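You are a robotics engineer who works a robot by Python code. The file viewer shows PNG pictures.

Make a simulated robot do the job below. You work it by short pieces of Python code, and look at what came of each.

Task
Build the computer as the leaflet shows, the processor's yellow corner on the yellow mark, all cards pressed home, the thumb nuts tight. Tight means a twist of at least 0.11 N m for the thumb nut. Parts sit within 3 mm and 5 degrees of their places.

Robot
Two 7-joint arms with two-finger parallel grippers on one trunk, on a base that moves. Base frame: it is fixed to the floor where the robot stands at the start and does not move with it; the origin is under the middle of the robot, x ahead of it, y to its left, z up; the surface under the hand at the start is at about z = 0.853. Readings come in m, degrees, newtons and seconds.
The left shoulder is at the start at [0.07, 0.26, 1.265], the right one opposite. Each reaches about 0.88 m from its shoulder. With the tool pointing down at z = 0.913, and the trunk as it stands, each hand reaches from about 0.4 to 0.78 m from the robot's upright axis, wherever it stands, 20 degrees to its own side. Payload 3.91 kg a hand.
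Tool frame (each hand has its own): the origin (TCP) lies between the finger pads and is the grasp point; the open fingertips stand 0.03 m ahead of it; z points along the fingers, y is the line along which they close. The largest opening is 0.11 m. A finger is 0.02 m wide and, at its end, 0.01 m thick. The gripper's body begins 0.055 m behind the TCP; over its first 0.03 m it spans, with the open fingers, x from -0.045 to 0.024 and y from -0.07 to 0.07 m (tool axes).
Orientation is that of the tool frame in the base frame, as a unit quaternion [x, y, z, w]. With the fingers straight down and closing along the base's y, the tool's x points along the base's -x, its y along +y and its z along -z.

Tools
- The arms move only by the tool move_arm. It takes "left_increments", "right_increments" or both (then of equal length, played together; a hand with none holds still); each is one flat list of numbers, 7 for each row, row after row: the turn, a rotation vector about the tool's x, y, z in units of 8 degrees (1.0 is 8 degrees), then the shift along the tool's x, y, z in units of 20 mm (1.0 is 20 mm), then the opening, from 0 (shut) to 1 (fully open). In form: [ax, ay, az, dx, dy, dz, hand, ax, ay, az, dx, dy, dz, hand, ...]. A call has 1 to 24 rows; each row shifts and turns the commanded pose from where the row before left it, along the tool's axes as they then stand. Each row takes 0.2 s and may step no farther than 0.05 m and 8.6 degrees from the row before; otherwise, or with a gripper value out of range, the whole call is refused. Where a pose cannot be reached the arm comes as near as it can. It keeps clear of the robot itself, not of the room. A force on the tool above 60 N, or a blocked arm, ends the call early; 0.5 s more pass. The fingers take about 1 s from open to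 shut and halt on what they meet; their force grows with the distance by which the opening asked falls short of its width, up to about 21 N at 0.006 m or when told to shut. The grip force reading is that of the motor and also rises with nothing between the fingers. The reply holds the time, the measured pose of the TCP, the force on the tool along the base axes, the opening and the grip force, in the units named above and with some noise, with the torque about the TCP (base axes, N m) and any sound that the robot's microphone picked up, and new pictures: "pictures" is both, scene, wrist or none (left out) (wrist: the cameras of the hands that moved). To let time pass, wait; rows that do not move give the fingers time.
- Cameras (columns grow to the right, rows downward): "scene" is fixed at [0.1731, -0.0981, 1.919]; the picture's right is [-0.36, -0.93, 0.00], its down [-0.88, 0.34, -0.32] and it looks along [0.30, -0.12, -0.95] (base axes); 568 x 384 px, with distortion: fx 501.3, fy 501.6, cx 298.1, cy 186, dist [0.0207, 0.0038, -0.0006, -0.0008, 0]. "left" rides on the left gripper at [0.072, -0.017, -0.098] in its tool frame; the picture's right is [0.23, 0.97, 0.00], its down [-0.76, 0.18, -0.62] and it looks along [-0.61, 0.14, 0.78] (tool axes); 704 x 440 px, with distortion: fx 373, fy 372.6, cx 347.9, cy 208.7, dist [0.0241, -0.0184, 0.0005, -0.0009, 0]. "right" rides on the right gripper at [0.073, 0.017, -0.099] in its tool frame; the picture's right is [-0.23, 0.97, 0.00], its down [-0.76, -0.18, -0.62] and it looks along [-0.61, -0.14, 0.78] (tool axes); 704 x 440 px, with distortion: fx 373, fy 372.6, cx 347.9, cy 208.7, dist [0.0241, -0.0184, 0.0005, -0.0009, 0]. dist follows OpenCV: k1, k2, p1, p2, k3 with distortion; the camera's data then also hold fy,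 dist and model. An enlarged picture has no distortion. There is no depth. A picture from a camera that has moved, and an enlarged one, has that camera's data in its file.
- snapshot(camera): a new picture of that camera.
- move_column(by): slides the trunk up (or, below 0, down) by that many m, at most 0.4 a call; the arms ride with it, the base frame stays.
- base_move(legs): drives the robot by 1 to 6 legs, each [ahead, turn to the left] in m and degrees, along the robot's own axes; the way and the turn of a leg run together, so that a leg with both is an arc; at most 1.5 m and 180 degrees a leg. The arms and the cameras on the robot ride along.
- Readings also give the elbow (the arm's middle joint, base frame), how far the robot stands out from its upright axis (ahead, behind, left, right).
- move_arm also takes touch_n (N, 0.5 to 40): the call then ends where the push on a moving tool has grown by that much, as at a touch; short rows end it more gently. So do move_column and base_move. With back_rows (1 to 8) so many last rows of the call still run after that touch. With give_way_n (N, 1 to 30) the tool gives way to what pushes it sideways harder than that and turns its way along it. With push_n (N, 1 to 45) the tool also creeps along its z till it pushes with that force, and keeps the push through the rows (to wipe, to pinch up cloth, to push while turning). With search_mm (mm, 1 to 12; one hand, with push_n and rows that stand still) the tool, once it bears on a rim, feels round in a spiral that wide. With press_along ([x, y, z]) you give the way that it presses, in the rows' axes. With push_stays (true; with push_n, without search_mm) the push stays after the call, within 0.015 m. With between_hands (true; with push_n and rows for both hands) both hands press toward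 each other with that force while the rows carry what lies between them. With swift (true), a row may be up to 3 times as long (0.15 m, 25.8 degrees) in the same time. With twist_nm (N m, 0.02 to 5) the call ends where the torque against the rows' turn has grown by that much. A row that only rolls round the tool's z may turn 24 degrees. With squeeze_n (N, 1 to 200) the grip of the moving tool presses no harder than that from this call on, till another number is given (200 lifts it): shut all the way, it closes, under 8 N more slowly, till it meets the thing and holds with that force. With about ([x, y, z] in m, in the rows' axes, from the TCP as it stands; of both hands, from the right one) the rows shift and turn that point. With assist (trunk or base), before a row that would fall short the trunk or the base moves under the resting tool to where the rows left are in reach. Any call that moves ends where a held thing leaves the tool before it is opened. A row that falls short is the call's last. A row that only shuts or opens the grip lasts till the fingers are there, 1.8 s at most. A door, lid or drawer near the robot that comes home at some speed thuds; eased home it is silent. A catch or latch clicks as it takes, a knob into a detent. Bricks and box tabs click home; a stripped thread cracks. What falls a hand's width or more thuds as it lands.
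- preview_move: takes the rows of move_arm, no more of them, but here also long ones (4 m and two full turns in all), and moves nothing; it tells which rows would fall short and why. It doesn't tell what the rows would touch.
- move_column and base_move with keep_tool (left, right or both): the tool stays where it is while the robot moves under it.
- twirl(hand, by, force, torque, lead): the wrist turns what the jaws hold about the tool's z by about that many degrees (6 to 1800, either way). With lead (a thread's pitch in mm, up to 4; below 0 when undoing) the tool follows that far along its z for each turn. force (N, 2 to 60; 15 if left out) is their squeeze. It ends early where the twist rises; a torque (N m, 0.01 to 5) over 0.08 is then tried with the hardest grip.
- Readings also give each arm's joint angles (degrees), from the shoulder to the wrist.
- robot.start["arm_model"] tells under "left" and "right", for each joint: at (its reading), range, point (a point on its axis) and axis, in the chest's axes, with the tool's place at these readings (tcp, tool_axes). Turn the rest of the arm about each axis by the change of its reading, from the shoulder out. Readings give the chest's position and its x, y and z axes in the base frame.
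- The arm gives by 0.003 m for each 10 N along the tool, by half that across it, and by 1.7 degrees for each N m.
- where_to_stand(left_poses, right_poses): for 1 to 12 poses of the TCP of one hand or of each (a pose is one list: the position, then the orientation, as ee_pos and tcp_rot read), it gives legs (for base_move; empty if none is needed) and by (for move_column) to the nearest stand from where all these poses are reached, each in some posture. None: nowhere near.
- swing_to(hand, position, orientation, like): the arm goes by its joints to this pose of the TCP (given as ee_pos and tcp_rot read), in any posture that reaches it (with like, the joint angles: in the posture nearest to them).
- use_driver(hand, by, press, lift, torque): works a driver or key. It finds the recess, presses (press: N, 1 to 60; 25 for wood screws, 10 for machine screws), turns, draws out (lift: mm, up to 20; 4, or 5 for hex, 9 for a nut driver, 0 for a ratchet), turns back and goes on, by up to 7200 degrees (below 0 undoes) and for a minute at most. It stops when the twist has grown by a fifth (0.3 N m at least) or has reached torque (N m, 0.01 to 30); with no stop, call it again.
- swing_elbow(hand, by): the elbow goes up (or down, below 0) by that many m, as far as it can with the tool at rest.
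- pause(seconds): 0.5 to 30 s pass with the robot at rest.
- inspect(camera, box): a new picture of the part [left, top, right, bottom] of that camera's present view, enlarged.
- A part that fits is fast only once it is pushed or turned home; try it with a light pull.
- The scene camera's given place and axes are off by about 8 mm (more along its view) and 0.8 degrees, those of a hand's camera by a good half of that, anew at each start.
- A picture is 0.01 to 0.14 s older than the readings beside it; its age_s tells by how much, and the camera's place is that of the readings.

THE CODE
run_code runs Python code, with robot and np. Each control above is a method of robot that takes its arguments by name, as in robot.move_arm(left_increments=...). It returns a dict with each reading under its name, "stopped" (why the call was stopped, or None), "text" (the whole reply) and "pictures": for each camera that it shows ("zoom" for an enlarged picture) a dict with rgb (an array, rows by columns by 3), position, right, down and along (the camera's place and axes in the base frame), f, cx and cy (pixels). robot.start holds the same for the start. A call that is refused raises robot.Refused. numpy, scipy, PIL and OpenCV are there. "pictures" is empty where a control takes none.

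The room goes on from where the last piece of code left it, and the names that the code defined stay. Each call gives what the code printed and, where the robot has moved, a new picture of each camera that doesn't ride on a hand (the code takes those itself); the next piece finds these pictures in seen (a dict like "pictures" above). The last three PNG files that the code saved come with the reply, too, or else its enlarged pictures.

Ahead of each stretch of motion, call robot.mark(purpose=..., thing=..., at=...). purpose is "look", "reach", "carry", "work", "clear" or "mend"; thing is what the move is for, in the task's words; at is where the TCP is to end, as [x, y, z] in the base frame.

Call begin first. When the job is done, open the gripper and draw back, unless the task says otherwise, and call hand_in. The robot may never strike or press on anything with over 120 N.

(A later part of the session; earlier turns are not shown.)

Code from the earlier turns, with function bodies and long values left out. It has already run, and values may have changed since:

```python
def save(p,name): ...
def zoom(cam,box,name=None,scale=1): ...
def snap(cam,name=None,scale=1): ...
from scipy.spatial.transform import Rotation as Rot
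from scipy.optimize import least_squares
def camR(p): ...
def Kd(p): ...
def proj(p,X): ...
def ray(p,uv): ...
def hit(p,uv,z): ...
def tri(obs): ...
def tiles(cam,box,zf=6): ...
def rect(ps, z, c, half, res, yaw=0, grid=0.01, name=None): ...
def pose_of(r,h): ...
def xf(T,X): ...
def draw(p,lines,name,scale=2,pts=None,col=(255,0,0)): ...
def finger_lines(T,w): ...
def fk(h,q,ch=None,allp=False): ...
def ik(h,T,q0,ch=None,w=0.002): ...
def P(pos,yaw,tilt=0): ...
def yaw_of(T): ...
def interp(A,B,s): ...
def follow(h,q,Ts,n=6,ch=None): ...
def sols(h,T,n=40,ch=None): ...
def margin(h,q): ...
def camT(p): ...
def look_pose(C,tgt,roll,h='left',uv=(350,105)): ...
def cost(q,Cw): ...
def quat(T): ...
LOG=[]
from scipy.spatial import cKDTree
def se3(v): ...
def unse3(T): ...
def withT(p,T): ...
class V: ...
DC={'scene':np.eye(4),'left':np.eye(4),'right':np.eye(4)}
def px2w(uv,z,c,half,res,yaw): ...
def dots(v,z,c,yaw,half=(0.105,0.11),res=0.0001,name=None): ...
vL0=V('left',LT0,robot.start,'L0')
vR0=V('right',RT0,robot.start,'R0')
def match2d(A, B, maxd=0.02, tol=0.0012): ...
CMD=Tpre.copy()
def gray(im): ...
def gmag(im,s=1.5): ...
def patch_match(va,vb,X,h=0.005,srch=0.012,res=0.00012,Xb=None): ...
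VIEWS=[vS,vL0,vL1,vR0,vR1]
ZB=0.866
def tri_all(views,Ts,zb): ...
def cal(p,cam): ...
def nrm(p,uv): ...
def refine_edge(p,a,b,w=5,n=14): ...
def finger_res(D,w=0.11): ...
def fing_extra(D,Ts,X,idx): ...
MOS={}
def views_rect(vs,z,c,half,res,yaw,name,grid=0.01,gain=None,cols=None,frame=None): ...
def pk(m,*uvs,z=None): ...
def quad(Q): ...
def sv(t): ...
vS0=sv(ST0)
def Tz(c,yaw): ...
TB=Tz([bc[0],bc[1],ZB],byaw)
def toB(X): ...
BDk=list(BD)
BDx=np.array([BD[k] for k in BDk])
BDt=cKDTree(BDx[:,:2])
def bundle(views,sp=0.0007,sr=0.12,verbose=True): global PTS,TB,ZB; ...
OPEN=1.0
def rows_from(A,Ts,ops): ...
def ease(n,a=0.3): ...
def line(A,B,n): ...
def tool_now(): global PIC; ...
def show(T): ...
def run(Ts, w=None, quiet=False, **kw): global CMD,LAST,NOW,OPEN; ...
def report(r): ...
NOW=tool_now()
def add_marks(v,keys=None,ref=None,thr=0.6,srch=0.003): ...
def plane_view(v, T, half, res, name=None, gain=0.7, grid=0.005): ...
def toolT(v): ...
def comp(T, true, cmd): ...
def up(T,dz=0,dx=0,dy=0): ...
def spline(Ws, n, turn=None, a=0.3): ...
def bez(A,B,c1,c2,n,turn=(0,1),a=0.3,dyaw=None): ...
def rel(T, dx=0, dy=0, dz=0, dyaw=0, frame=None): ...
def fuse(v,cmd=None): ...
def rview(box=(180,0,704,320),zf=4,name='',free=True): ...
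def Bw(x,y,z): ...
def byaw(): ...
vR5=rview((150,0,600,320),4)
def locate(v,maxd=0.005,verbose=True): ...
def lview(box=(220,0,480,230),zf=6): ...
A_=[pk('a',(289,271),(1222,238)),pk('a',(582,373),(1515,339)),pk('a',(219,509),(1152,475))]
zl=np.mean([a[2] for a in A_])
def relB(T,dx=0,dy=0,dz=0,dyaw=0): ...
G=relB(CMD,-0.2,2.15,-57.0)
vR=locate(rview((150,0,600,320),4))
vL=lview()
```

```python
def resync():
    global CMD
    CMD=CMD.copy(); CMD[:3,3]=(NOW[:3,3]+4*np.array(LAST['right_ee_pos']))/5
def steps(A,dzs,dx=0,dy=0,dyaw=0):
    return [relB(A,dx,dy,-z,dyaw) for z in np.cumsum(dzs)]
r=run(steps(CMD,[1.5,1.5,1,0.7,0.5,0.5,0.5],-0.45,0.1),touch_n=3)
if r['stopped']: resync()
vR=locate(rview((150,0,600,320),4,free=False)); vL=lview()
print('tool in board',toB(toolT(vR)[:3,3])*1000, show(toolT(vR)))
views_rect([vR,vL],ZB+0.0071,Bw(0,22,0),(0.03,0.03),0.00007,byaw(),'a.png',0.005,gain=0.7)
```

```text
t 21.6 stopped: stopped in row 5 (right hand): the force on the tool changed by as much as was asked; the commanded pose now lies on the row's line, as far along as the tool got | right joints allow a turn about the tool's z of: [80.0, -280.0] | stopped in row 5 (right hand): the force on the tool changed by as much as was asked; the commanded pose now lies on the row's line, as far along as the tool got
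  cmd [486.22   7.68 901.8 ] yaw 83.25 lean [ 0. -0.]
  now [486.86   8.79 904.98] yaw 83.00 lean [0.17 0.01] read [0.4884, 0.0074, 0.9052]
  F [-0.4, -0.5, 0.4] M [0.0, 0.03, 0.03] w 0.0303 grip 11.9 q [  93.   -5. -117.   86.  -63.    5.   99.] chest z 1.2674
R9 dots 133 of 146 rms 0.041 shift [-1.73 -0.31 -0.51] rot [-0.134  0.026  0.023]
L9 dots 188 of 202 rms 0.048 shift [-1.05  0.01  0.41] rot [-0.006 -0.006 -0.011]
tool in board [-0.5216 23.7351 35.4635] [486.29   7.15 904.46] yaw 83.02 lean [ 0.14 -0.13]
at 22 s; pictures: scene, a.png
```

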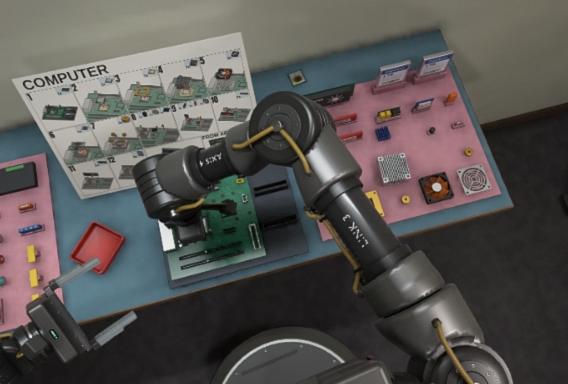

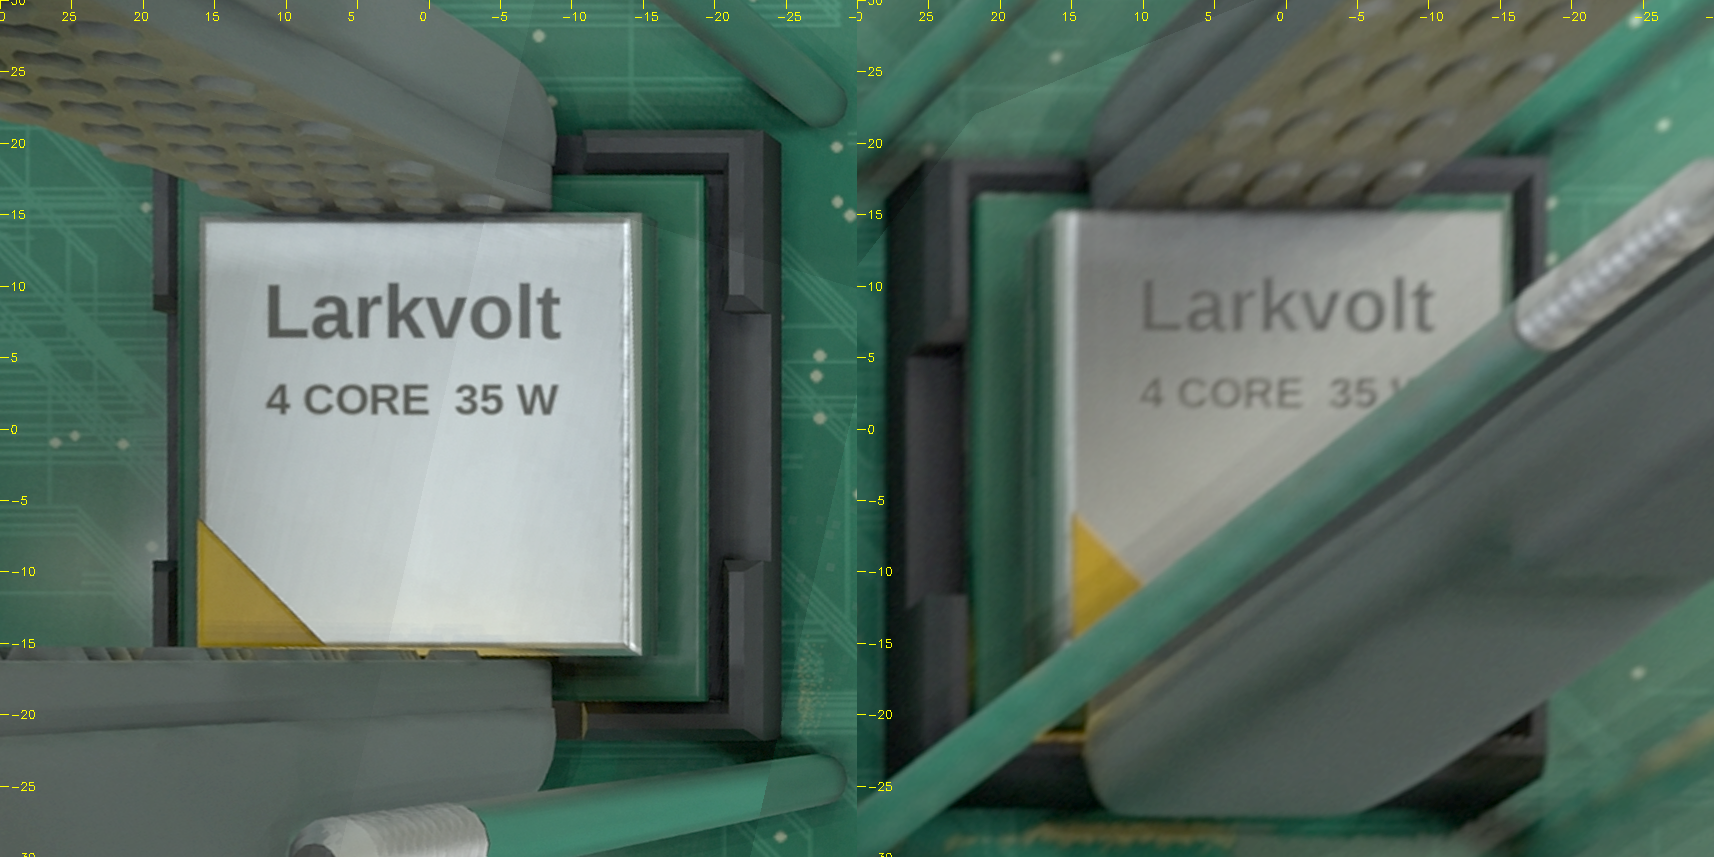

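```python
def run(Ts,w=None,quiet=False,**kw):
    global CMD,OPEN,LAST,NOW
    ops=[OPEN]*len(Ts) if w is None else (list(np.array(w)/0.11) if np.ndim(w) else [w/0.11]*len(Ts))
    r=robot.move_arm(right_increments=rows_from(CMD,Ts,ops),**kw); LOG.append(r); LAST=r; A=CMD
    CMD=Ts[-1].copy(); OPEN=ops[-1]; NOW=tool_now(); est=(NOW[:3,3]+4*np.array(r['right_ee_pos']))/5
    if r['stopped'] and not kw.get('back_rows'):
        cand=[interp(a,b,s) for a,b in zip([A]+Ts[:-1],Ts) for s in np.linspace(0,1,21)]
        CMD=min(cand,key=lambda T:np.linalg.norm(T[:3,3]-est)+0.05*np.linalg.norm(T[:3,:3]-NOW[:3,:3]))
    if 'push_n' in kw or 'give_way_n' in kw:
        if 'search_mm' in kw or 'give_way_n' in kw: CMD[:3,3]=est
        else: CMD[2,3]=est[2]
    if not quiet: report(r)
    return r
def report(r):
    skip=('left_','trunk','robot x','stands','chest','right_','time_s','right joints allow')
    print(f"t {r['time_s']} |",' | '.join(l for l in r['text'].split('\n') if not l.startswith(skip)))
    print('  cmd',show(CMD)); print('  now',show(NOW),'read',r['right_ee_pos'])
    print('  F',r['right_wrist_force'],'M',r['right_torque'],'w',r['right_gripper_width'],'grip',r['right_grasp_force'],'q',np.round(r['right_joint angles']),'chest z',r['chest position'][2])
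CMD[:3,3]=[0.48622,0.00768,0.9042]
A=relB(CMD,0.2,-0.4,0); G=up(A,0.066)
robot.mark(purpose='clear',thing='processor',at=G[:3,3].tolist())
r=run([A,A]+line(A,G,6),w=[0.0,0.036]+[0.036]*3+[0.04,0.05,0.06])
vR=locate(rview((150,0,600,320),4)); vL=lview(); VIEWS.append(vR)
views_rect([vR,vL],ZB+0.0071,Bw(0,22,0),(0.03,0.03),0.00007,byaw(),'a.png',0.005,gain=0.7)
```

```text
t 23.8 | 
  cmd [486.37   7.26 970.2 ] yaw 83.25 lean [ 0. -0.]
  now [487.45   8.17 971.01] yaw 83.05 lean [0.14 0.03] read [0.4875, 0.0079, 0.9704]
  F [0.2, 0.0, -0.4] M [0.01, -0.01, 0.0] w 0.0604 grip 0.0 q [ 100.   -3. -112.   91.  -67.   10.  101.] chest z 1.2674
R10 dots 128 of 149 rms 0.037 shift [-0.37 -0.58  0.97] rot [-0.072 -0.065 -0.033]
L10 dots 245 of 264 rms 0.048 shift [-1.59  0.11  0.49] rot [ 0.062 -0.064  0.009]
at 24 s; pictures: scene, a.png
```

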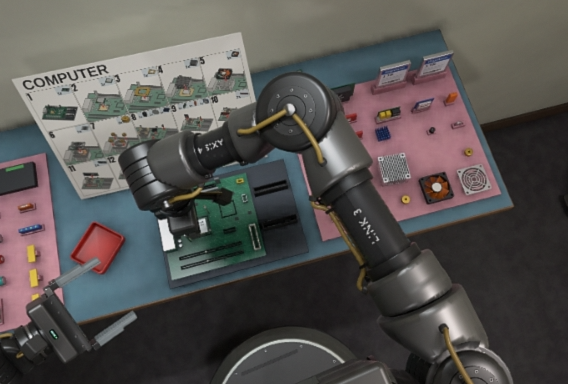

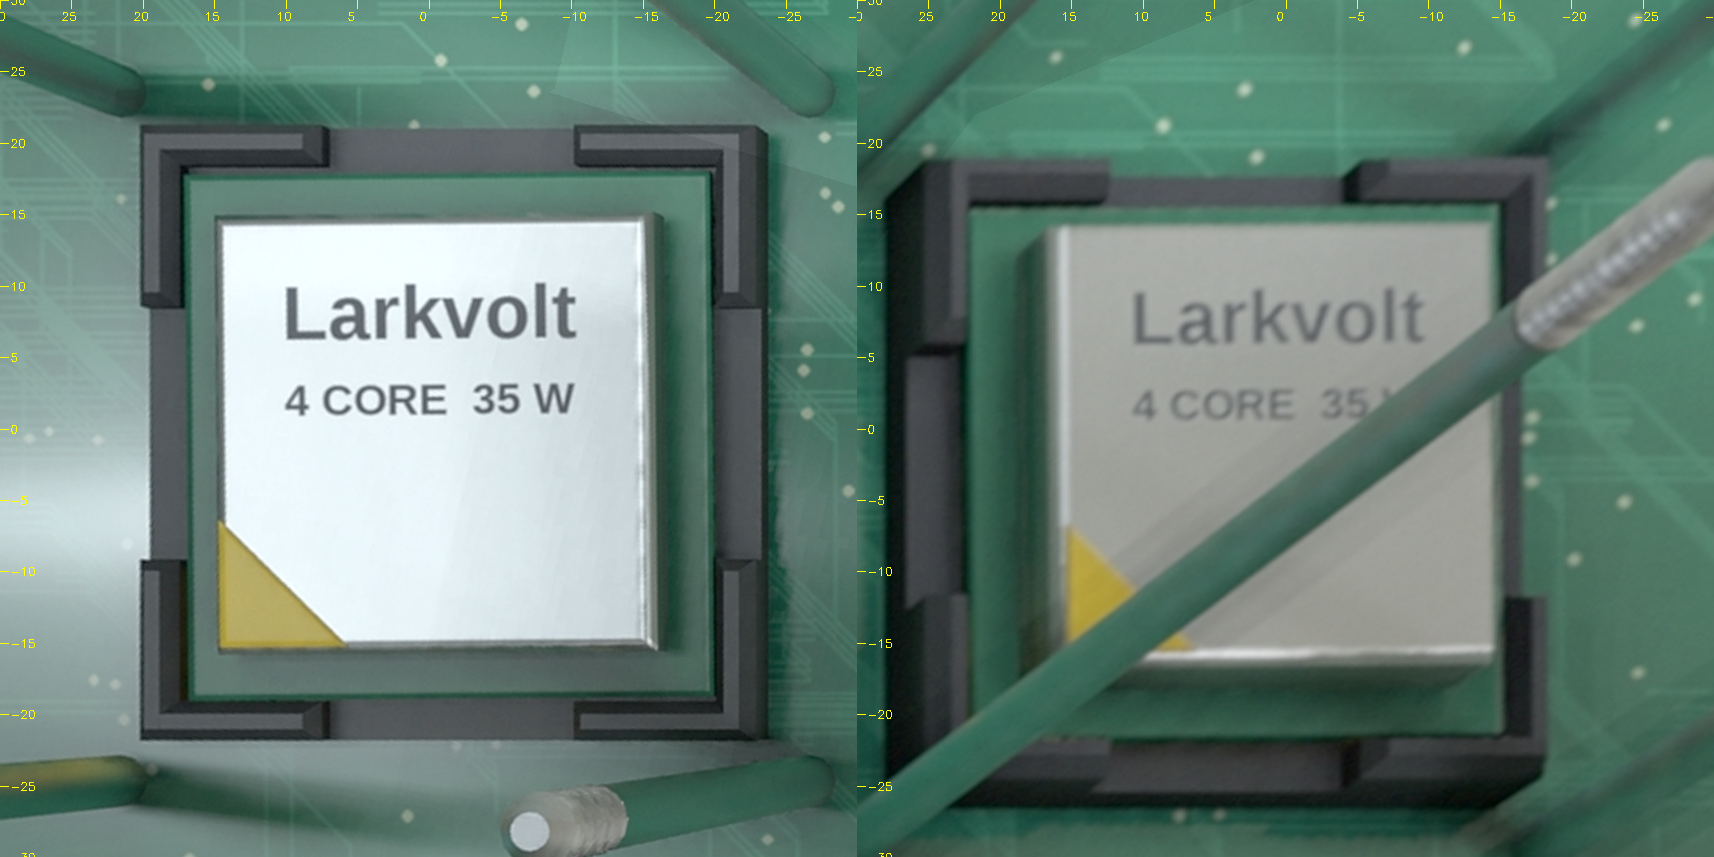

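```python
bundle(VIEWS,sp=0.0005,sr=0.08)
f1,f2,f3=[PTS[('m',k)] for k in ('f1','f2','f3')]; print(f1,f2,f3); fc=(f2+f3)/2
vSn=sv(tiles('scene',[280,40,510,245],6))
views_rect([vS0,vR0,vL0],fc[2],fc,(0.04,0.04),0.000125,byaw(),'a.png',0.005,gain=0.7)
```

```text
scene [-0.33  5.09  4.98] [-0.29  0.06  0.68] sd [0.8  0.84 0.62] [0.04 0.04 0.04]
left [  1.     2.22 -11.09] [-0.1   0.28  0.03] sd [0.42 0.41 0.62] [0.06 0.06 0.06]
right [-2.41 -2.2  -2.7 ] [ 0.25 -0.05 -0.27] sd [0.15 0.41 0.48] [0.04 0.04 0.04]
board [ 0.4841 -0.0161  0.8689] -6.77 [0.0003 0.0003 0.0006]
  L0 base mm [-0.31  0.27  0.02] [-0.008 -0.022 -0.004]
  L1 base mm [ 0.33  0.2  -0.03] [-0.01   0.016 -0.024]
  R0 base mm [ 0.12  0.19 -0.17] [ 0.031 -0.043 -0.039]
  R1 base mm [0.3  0.08 0.35] [-0.043 -0.022  0.101]
  R2b base mm [-0.25  0.36 -0.16] [0.008 0.015 0.055]
  R3 base mm [ 0.33  0.11 -0.64] [ 0.022  0.016 -0.044]
  R7 base mm [-0.26 -0.31 -0.04] [-0.063  0.078  0.032]
  R8 base mm [-0.04 -0.66  0.17] [-0.012 -0.018 -0.021]
  R10 base mm [-0.21 -0.25  0.54] [ 0.003 -0.047 -0.02 ]
[ 0.4253 -0.3232  0.8648] [ 0.4192 -0.3732  0.8648] [ 0.3757 -0.3177  0.8648]
at 24 s; pictures: a.png
```

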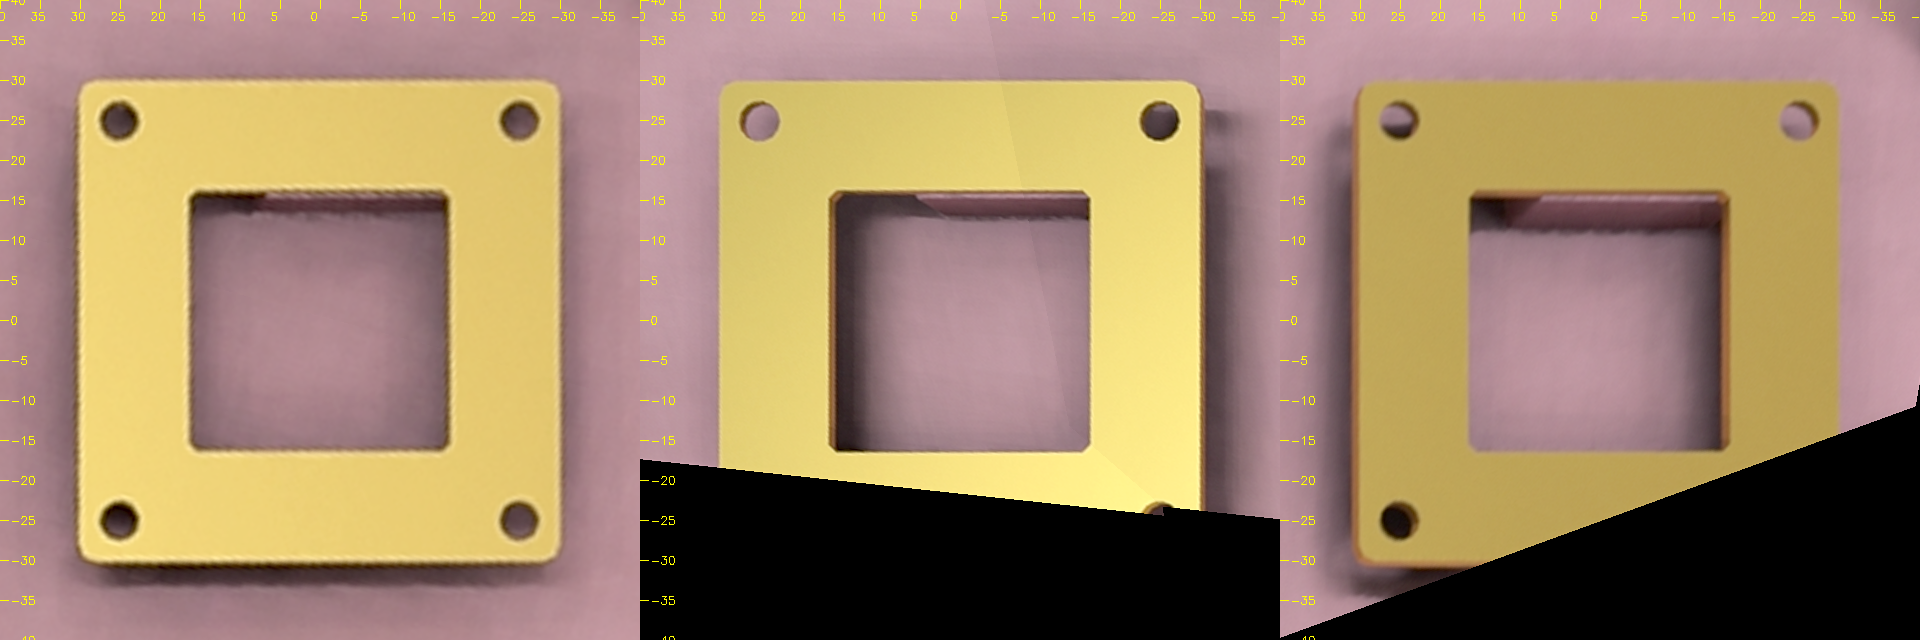

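```python
def travel(G,w=None,h0=0.06,h1=0.06,n=None,turn=(0.05,0.9),wspan=(0.1,0.7),check=True,**kw):
    d=np.linalg.norm(G[:3,3]-CMD[:3,3])+0.5*(h0+h1); ang=np.degrees(np.linalg.norm(Rot.from_matrix(CMD[:3,:3].T@G[:3,:3]).as_rotvec()))
    n=n or int(min(24,max(5,np.ceil(d/0.034)+1,np.ceil(ang/(turn[1]-turn[0])/6.0)+1)))
    path=bez(CMD,G,up(CMD,h0)[:3,3],up(G,h1)[:3,3],n,turn=turn,a=0.22)
    ws=None if w is None else np.interp(np.linspace(0,1,n),wspan,[OPEN*0.11,w])
    if check:
        t=robot.preview_move(right_increments=rows_from(CMD,path,[OPEN]*n))['text']
        if not t.startswith('every row is in reach'): print('PREVIEW',t); return None
    return run(path,ws,**kw)
G=P([fc[0],fc[1],0.8648+0.030+0.014],byaw()+90+0.22)
robot.mark(purpose='reach',thing='gold frame',at=[fc[0],fc[1],0.891])
r=travel(G,0.072,0.04,0.09)
vR=rview(); 
views_rect([vR],0.8648,fc,(0.045,0.045),0.0001,byaw(),'a.png',0.005,gain=0.7)
```

```text
t 27.1 | 
  cmd [ 397.49 -345.48  908.8 ] yaw 83.45 lean [ 0. -0.]
  now [ 399.32 -344.53  907.39] yaw 83.15 lean [-0.27  0.01] read [0.3975, -0.3453, 0.9083]
  F [0.3, 0.7, 0.2] M [-0.01, -0.03, 0.01] w 0.0725 grip 0.1 q [  99.   51. -126.  124.  -63.  -10.   76.] chest z 1.2618
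at 27 s; pictures: scene, a.png
```

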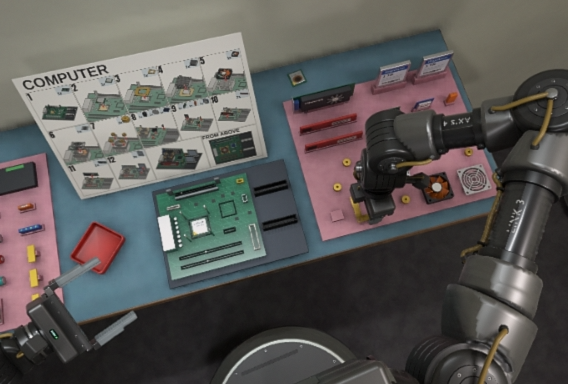

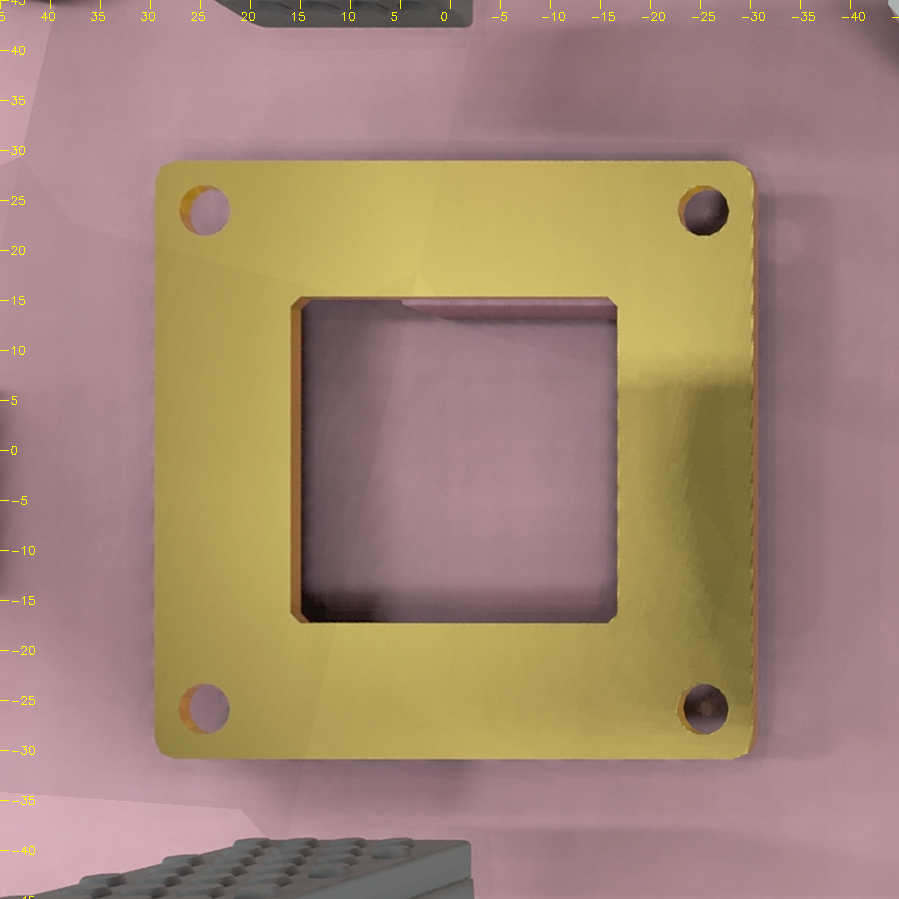

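```python
def holes(m,uvs,z,S=50.0):
    # four hole centres (far-left, far-right, near-right, near-left) from one view: the height follows from their spacing
    Q=np.array([pk(m,u,z=z) for u in uvs]); s=np.mean(np.linalg.norm(Q-np.roll(Q,1,0),axis=1))*1000
    o=MOS[m]['vs'][int(uvs[0][0]//MOS[m]['w'])].T[:3,3]; Q=o+(Q-o)*S/s; return quad(Q)
c_,y_=holes('a',[(205,210),(703,210),(703,708),(204,708)],0.8648)
def aim(v,pos,yaw): return comp(P(pos,yaw),toolT(v),CMD)
G=aim(vR,c_+[0,0,0.030-0.004],y_+90)
p_=line(CMD,G,4)
r=run(p_+[G],w=[0.072,0.070,0.068,0.066,0.0],squeeze_n=20)
vR=rview((200,60,520,260),5)
views_rect([vR],0.8648,fc,(0.045,0.045),0.0001,byaw(),'a.png',0.005,gain=0.7)
```

```text
centre [ 0.3966 -0.3455  0.8643] size mm 49.97 50.03 yaw -6.79 z [0.8643 0.8643 0.8643 0.8643]
t 29.1 | 
  cmd [ 396.39 -345.69  890.72] yaw 83.51 lean [ 0.27 -0.01]
  now [ 397.41 -345.53  891.39] yaw 83.24 lean [ 0.37 -0.3 ] read [0.3969, -0.3462, 0.8916]
  F [-0.4, 0.2, 1.1] M [0.01, 0.02, 0.02] w 0.0589 grip 20.4 q [  96.   51. -124.  123.  -63.  -13.   75.] chest z 1.257
at 29 s; pictures: scene, a.png
```

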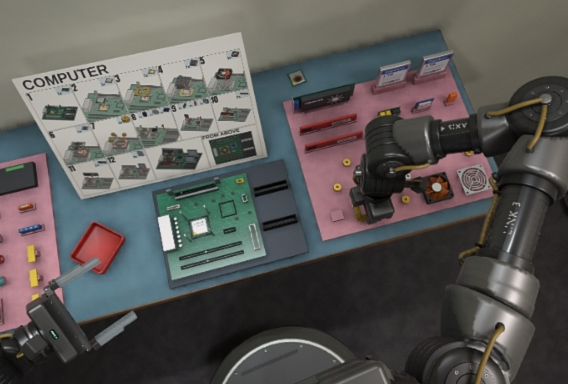

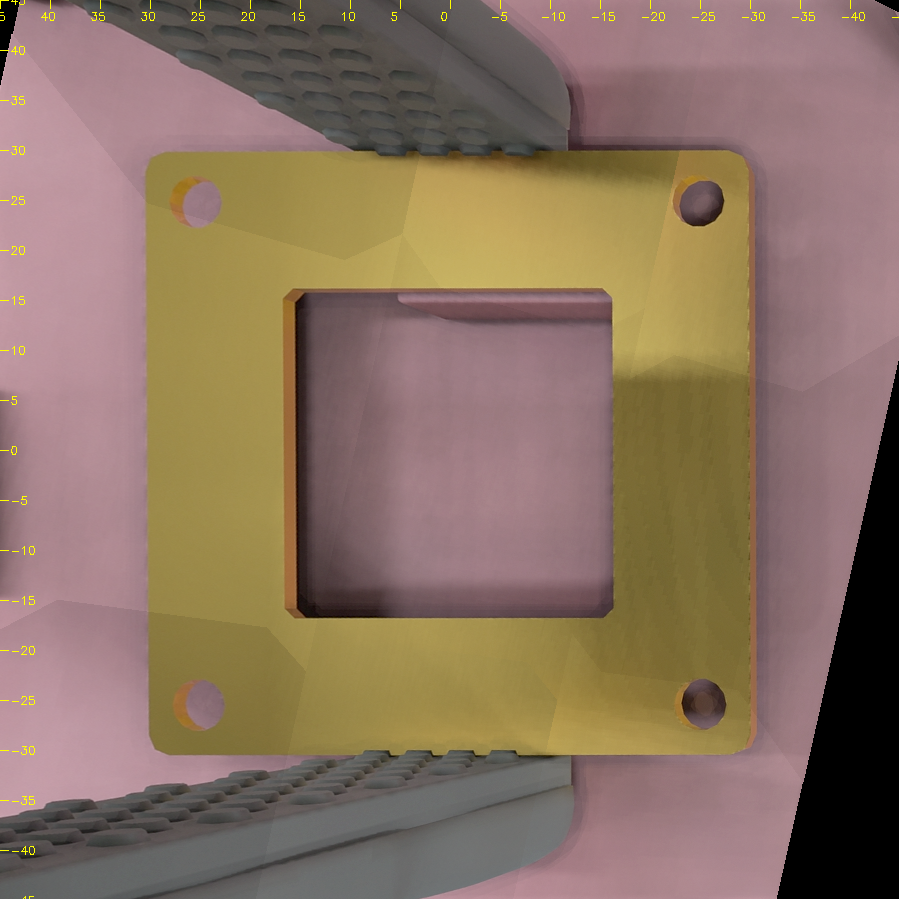

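```python
G=P(Bw(0,22.5,58+6+1.6+26.3),byaw()+90+0.22)
robot.mark(purpose='carry',thing='gold frame',at=Bw(0,22,32).tolist())
r=travel(G,None,0.13,0.06)
vR=locate(rview((150,0,600,320),4)); vL=lview()
print('tool in board',toB(toolT(vR)[:3,3])*1000, show(toolT(vR)))
views_rect([vR,vL],ZB+0.0656,Bw(0,22,0),(0.04,0.04),0.00009,byaw(),'a.png',0.005,gain=0.7)
```

```text
t 32.5 | 
  cmd [486.71   6.2  960.85] yaw 83.45 lean [ 0. -0.]
  now [487.33   7.5  960.76] yaw 83.28 lean [-0.11  0.17] read [0.4881, 0.0073, 0.9604]
  F [-0.7, -0.2, 0.6] M [0.01, 0.01, -0.04] w 0.0589 grip 20.9 q [  98.   -3. -112.   90.  -68.    8.  100.] chest z 1.2666
R13 dots 110 of 123 rms 0.037 shift [-0.25 -0.25  0.34] rot [-0.019 -0.028 -0.026]
L13 dots 222 of 238 rms 0.048 shift [-1.37  0.33  0.63] rot [ 0.064 -0.052  0.003]
tool in board [ 0.5499 22.9872 91.9954] [487.32   6.62 960.94] yaw 83.26 lean [-0.08  0.15]
at 33 s; pictures: scene, a.png
```

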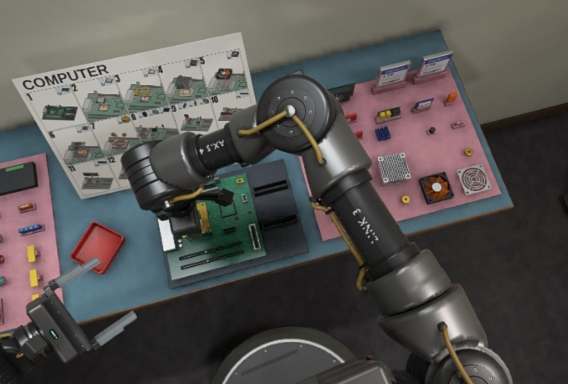

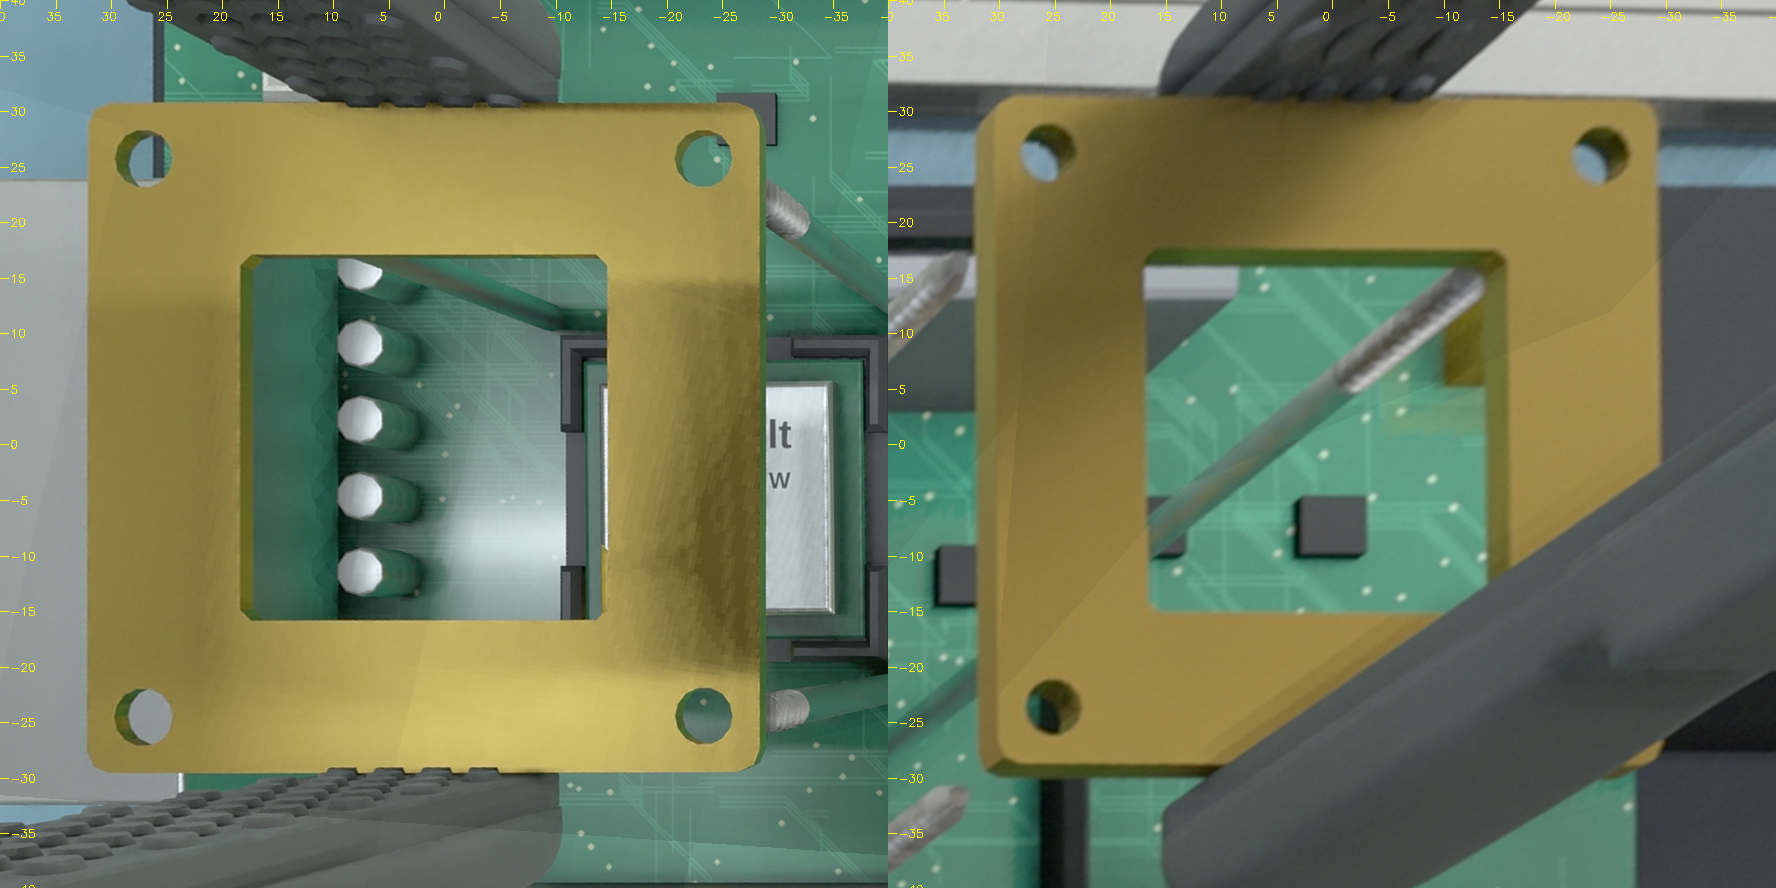

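```python
Hh=np.array([pk('a',(143,158),(1048,152)),pk('a',(703,158),(1601,154)),pk('a',(143,717),(1053,706))]); print(toB(Hh)*1000)
c_,y_=holes('a',[(143,158),(703,158),(703,716),(143,717)],ZB+0.066); print(toB(c_)*1000,y_-byaw())
```

```text
[[ 25.4939  48.4711  66.3642]
 [ 25.6055  -1.484   66.0841]
 [-24.4428  48.3126  66.6053]]
centre [0.4874 0.007  0.9354] size mm 49.93 50.07 yaw -6.74 z [0.9354 0.9354 0.9354 0.9354]
[ 0.5463 23.4143 66.4323] 0.02564708190326126
at 33 s; pictures: none, as the robot has not moved
```

```python
r=run(steps(CMD,[2,3,3,3,4]+[5]*8+[3,1.5,1,0.7,0.7,0.7,0.7],-0.6,-1.4,-0.02),touch_n=4)
vR=locate(rview((150,0,600,320),4,free=False)); vL=lview()
print('tool in board',toB(toolT(vR)[:3,3])*1000, show(toolT(vR)))
zt=toolT(vR)[2,3]-0.02565
views_rect([vR,vL],zt,Bw(0,22,0),(0.04,0.04),0.00009,byaw(),'a.png',0.005,gain=0.7); print(zt-ZB)
```

```text
t 34.5 | stopped in row 7 (right hand): the force on the tool changed by as much as was asked; the commanded pose now lies on the row's line, as far along as the tool got
  cmd [485.95   4.88 943.6 ] yaw 83.43 lean [ 0. -0.]
  now [485.74   5.19 943.9 ] yaw 83.28 lean [0.01 0.16] read [0.4869, 0.0044, 0.9436]
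  F [-0.4, -0.3, -0.4] M [0.01, 0.02, 0.02] w 0.0589 grip 21.0 q [  96.   -3. -113.   89.  -67.    7.   99.] chest z 1.2665
R14 dots 105 of 119 rms 0.036 shift [ 0.18  0.18 -0.46] rot [-0.06   0.067 -0.014]
L14 dots 201 of 217 rms 0.051 shift [-1.17  0.3   0.55] rot [ 0.063 -0.043  0.008]
tool in board [ 0.2277 20.9375 74.1499] [486.75   4.62 943.1 ] yaw 83.26 lean [-0.06  0.1 ]
0.048499941608467156
at 34 s; pictures: scene, a.png
```

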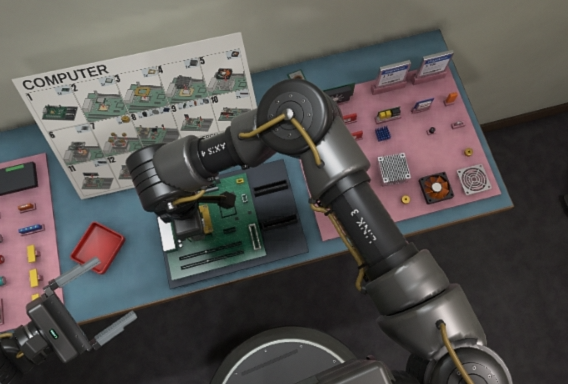

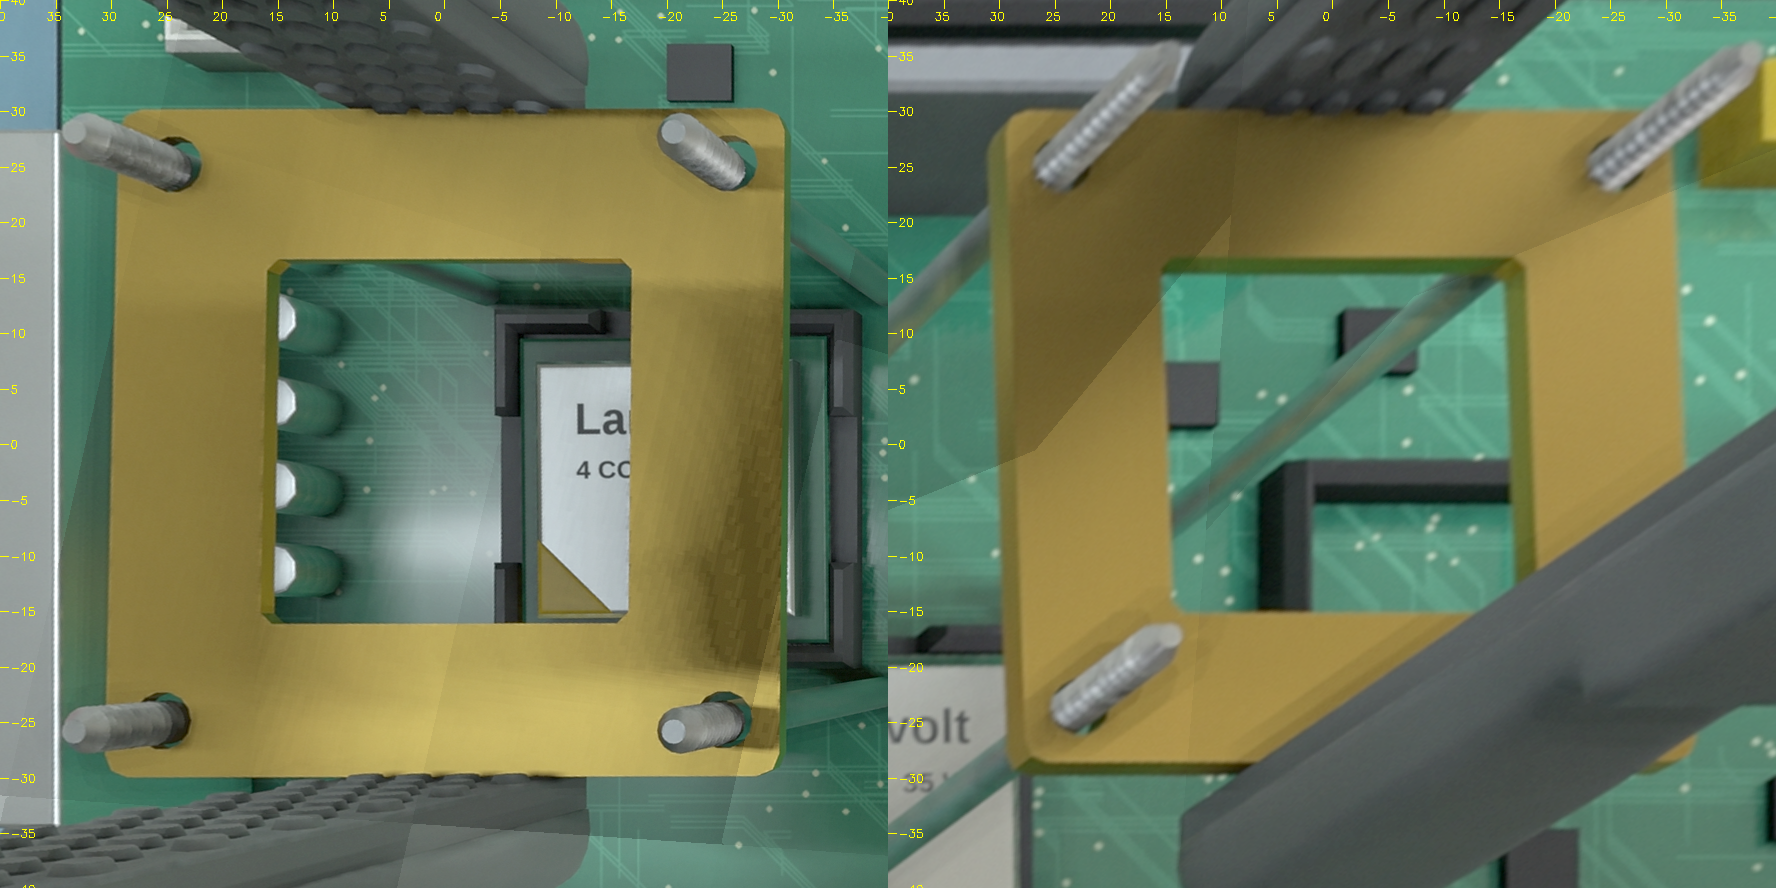

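```python
A=relB(CMD,-0.3,0.5,0)
r=run([A]+steps(A,[2,3,4]+[5]*6+[2,1.5,1,0.7,0.7,0.7,0.7]),touch_n=5)
vR=locate(rview((150,0,600,320),4,free=False)); vL=lview()
print('tool in board',toB(toolT(vR)[:3,3])*1000, show(toolT(vR)))
zt=toolT(vR)[2,3]-0.0251
views_rect([vR,vL],zt,Bw(0,22,0),(0.04,0.04),0.00009,byaw(),'a.png',0.005,gain=0.7); print(zt-ZB)
```

```text
t 38.4 | stopped in row 17 (right hand): the force on the tool changed by as much as was asked; the commanded pose now lies on the row's line, as far along as the tool got
  cmd [485.71   5.41 900.15] yaw 83.43 lean [ 0. -0.]
  now [486.41   4.92 900.35] yaw 83.34 lean [-0.03  0.05] read [0.4865, 0.0067, 0.9001]
  F [0.0, 0.3, 1.4] M [-0.03, -0.04, 0.02] w 0.0589 grip 20.7 q [  92.   -4. -115.   86.  -65.    4.   97.] chest z 1.2665
R15 dots 100 of 115 rms 0.042 shift [ 0.2  -0.59  0.41] rot [ 0.057  0.019 -0.063]
L15 dots 171 of 186 rms 0.048 shift [-1.39  0.29  0.66] rot [ 0.065 -0.053  0.008]
tool in board [ 0.0666 22.1256 31.6775] [486.73   5.82 900.63] yaw 83.27 lean [-0.04  0.11]
0.006577480414256209
at 38 s; pictures: scene, a.png
```

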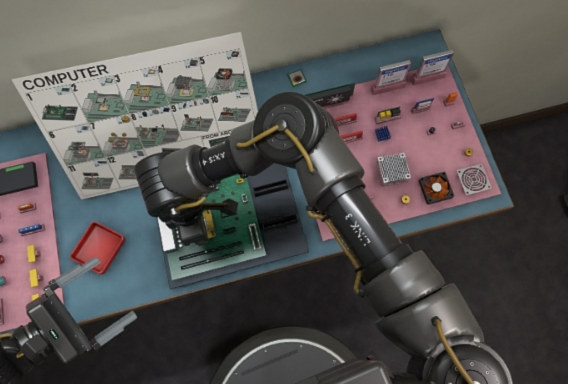

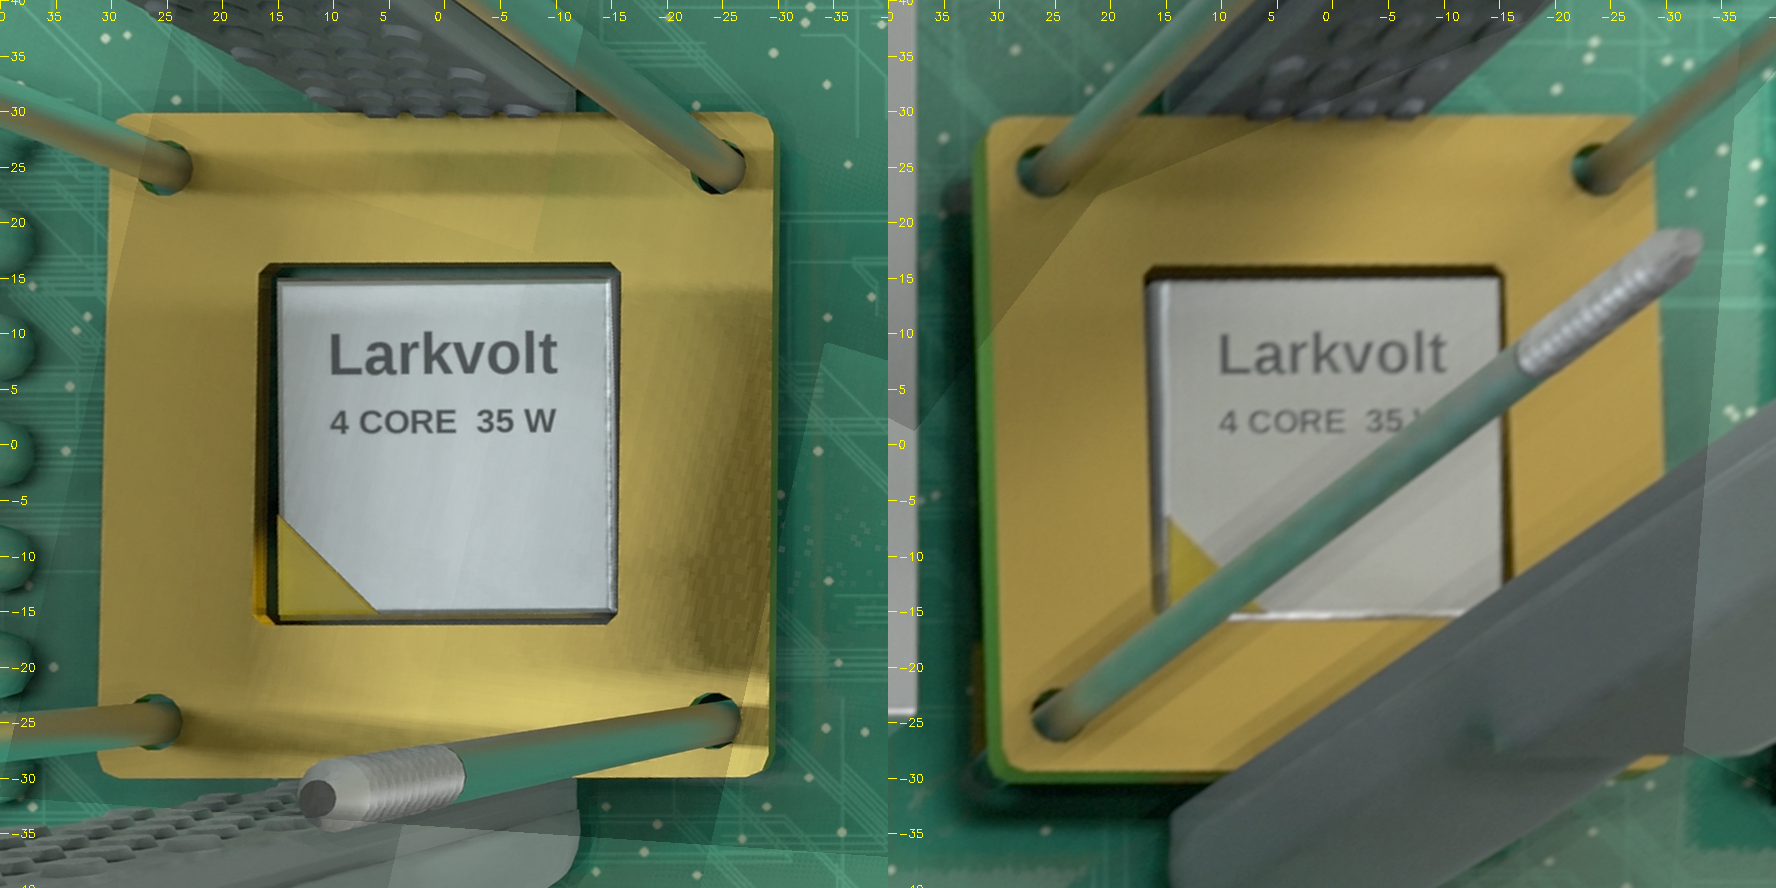

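```python
def route(A,G,lift=0.0,drop=0.0,h0=0.04,h1=0.04,n=None,turn=(0.0,1.0),vmax=0.036,maxn=24):
    a=up(A,lift)[:3,3]; b=up(G,drop)[:3,3]; t=np.linspace(0,1,300)[:,None]
    mid=(1-t)**3*a+3*(1-t)**2*t*(a+[0,0,h0])+3*(1-t)*t**2*(b+[0,0,h1])+t**3*b
    p=np.vstack([A[:3,3],mid,G[:3,3]]); d=np.r_[0,np.cumsum(np.linalg.norm(np.diff(p,axis=0),axis=1))]; L=d[-1]
    s0=lift+turn[0]*(L-lift-drop); s1=lift+turn[1]*(L-lift-drop)
    ang=np.degrees(np.linalg.norm(Rot.from_matrix(A[:3,:3].T@G[:3,:3]).as_rotvec()))
    n=n or int(min(maxn,max(5,np.ceil(L/vmax*1.25),np.ceil(ang/8.0*L/(s1-s0)*1.28))))
    out=[];fr=[]
    for s in ease(n,0.22)*L:
        T=interp(A,G,np.clip((s-s0)/(s1-s0),0,1)); T[:3,3]=[np.interp(s,d,p[:,i]) for i in range(3)]; out.append(T); fr.append(np.clip((s-lift)/(L-lift-drop),0,1))
    return out,np.array(fr)
def travel(G,w=None,lift=0.0,drop=0.0,h0=0.04,h1=0.04,release=None,turn=(0.0,0.95),dry=False,n=None,**kw):
    pre=[] if release is None else [CMD.copy()]
    path,fr=route(CMD,G,lift,drop,h0,h1,n,turn,maxn=24-len(pre)); w0=OPEN*0.11 if release is None else release
    ws=[w0]*len(pre)+list(np.interp(fr,[0.05,0.7],[w0,w0 if w is None else w])); path=pre+path
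    t=robot.preview_move(right_increments=rows_from(CMD,path,np.array(ws)/0.11))['text']
    if dry or not t.startswith('every row is in reach'): print('PREVIEW',t); print(np.array([np.r_[T[:3,3],yaw_of(T),x] for T,x in zip(path,ws)]).round(3)); return None
    return run(path,ws,**kw)
hc,hy=quad([PTS[('m',k)] for k in ('h1','h2','h4','h3')])
G=P([hc[0],hc[1],hc[2]+0.030+0.012],hy+90+0.2)
robot.mark(purpose='clear',thing='gold frame',at=up(CMD,0.06)[:3,3].tolist())
r=run([CMD.copy()],0.066,quiet=True)
robot.mark(purpose='reach',thing='heat sink',at=[hc[0],hc[1],hc[2]+0.014])
r=travel(G,0.074,lift=0.058,h0=0.04,h1=0.08)
vR=rview(); vL=lview()
views_rect([vR],hc[2],hc,(0.045,0.045),0.0001,hy,'a.png',0.005,gain=0.7)
views_rect([vL],ZB+0.0056,Bw(0,22,0),(0.04,0.04),0.00009,byaw(),'b.png',0.005,gain=0.7)
```

```text
centre [ 0.4521 -0.4325  0.8831] size mm 50.37 50.11 yaw -11.6 z [0.8831 0.8832 0.8831 0.883 ]
t 43.6 | 
  cmd [ 452.1  -432.49  925.11] yaw 78.60 lean [ 0. -0.]
  now [ 452.02 -432.26  924.06] yaw 78.75 lean [-0.23  0.15] read [0.4508, -0.4333, 0.9245]
  F [0.1, 0.4, 0.4] M [0.0, 0.0, 0.03] w 0.0742 grip 0.2 q [ 100.   58. -124.  107.  -65.   -2.   58.] chest z 1.2687
L17 dots 236 of 254 rms 0.052 shift [-1.31  0.35  0.64] rot [ 0.063 -0.05   0.002]
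at 44 s; pictures: scene, a.png, b.png
```

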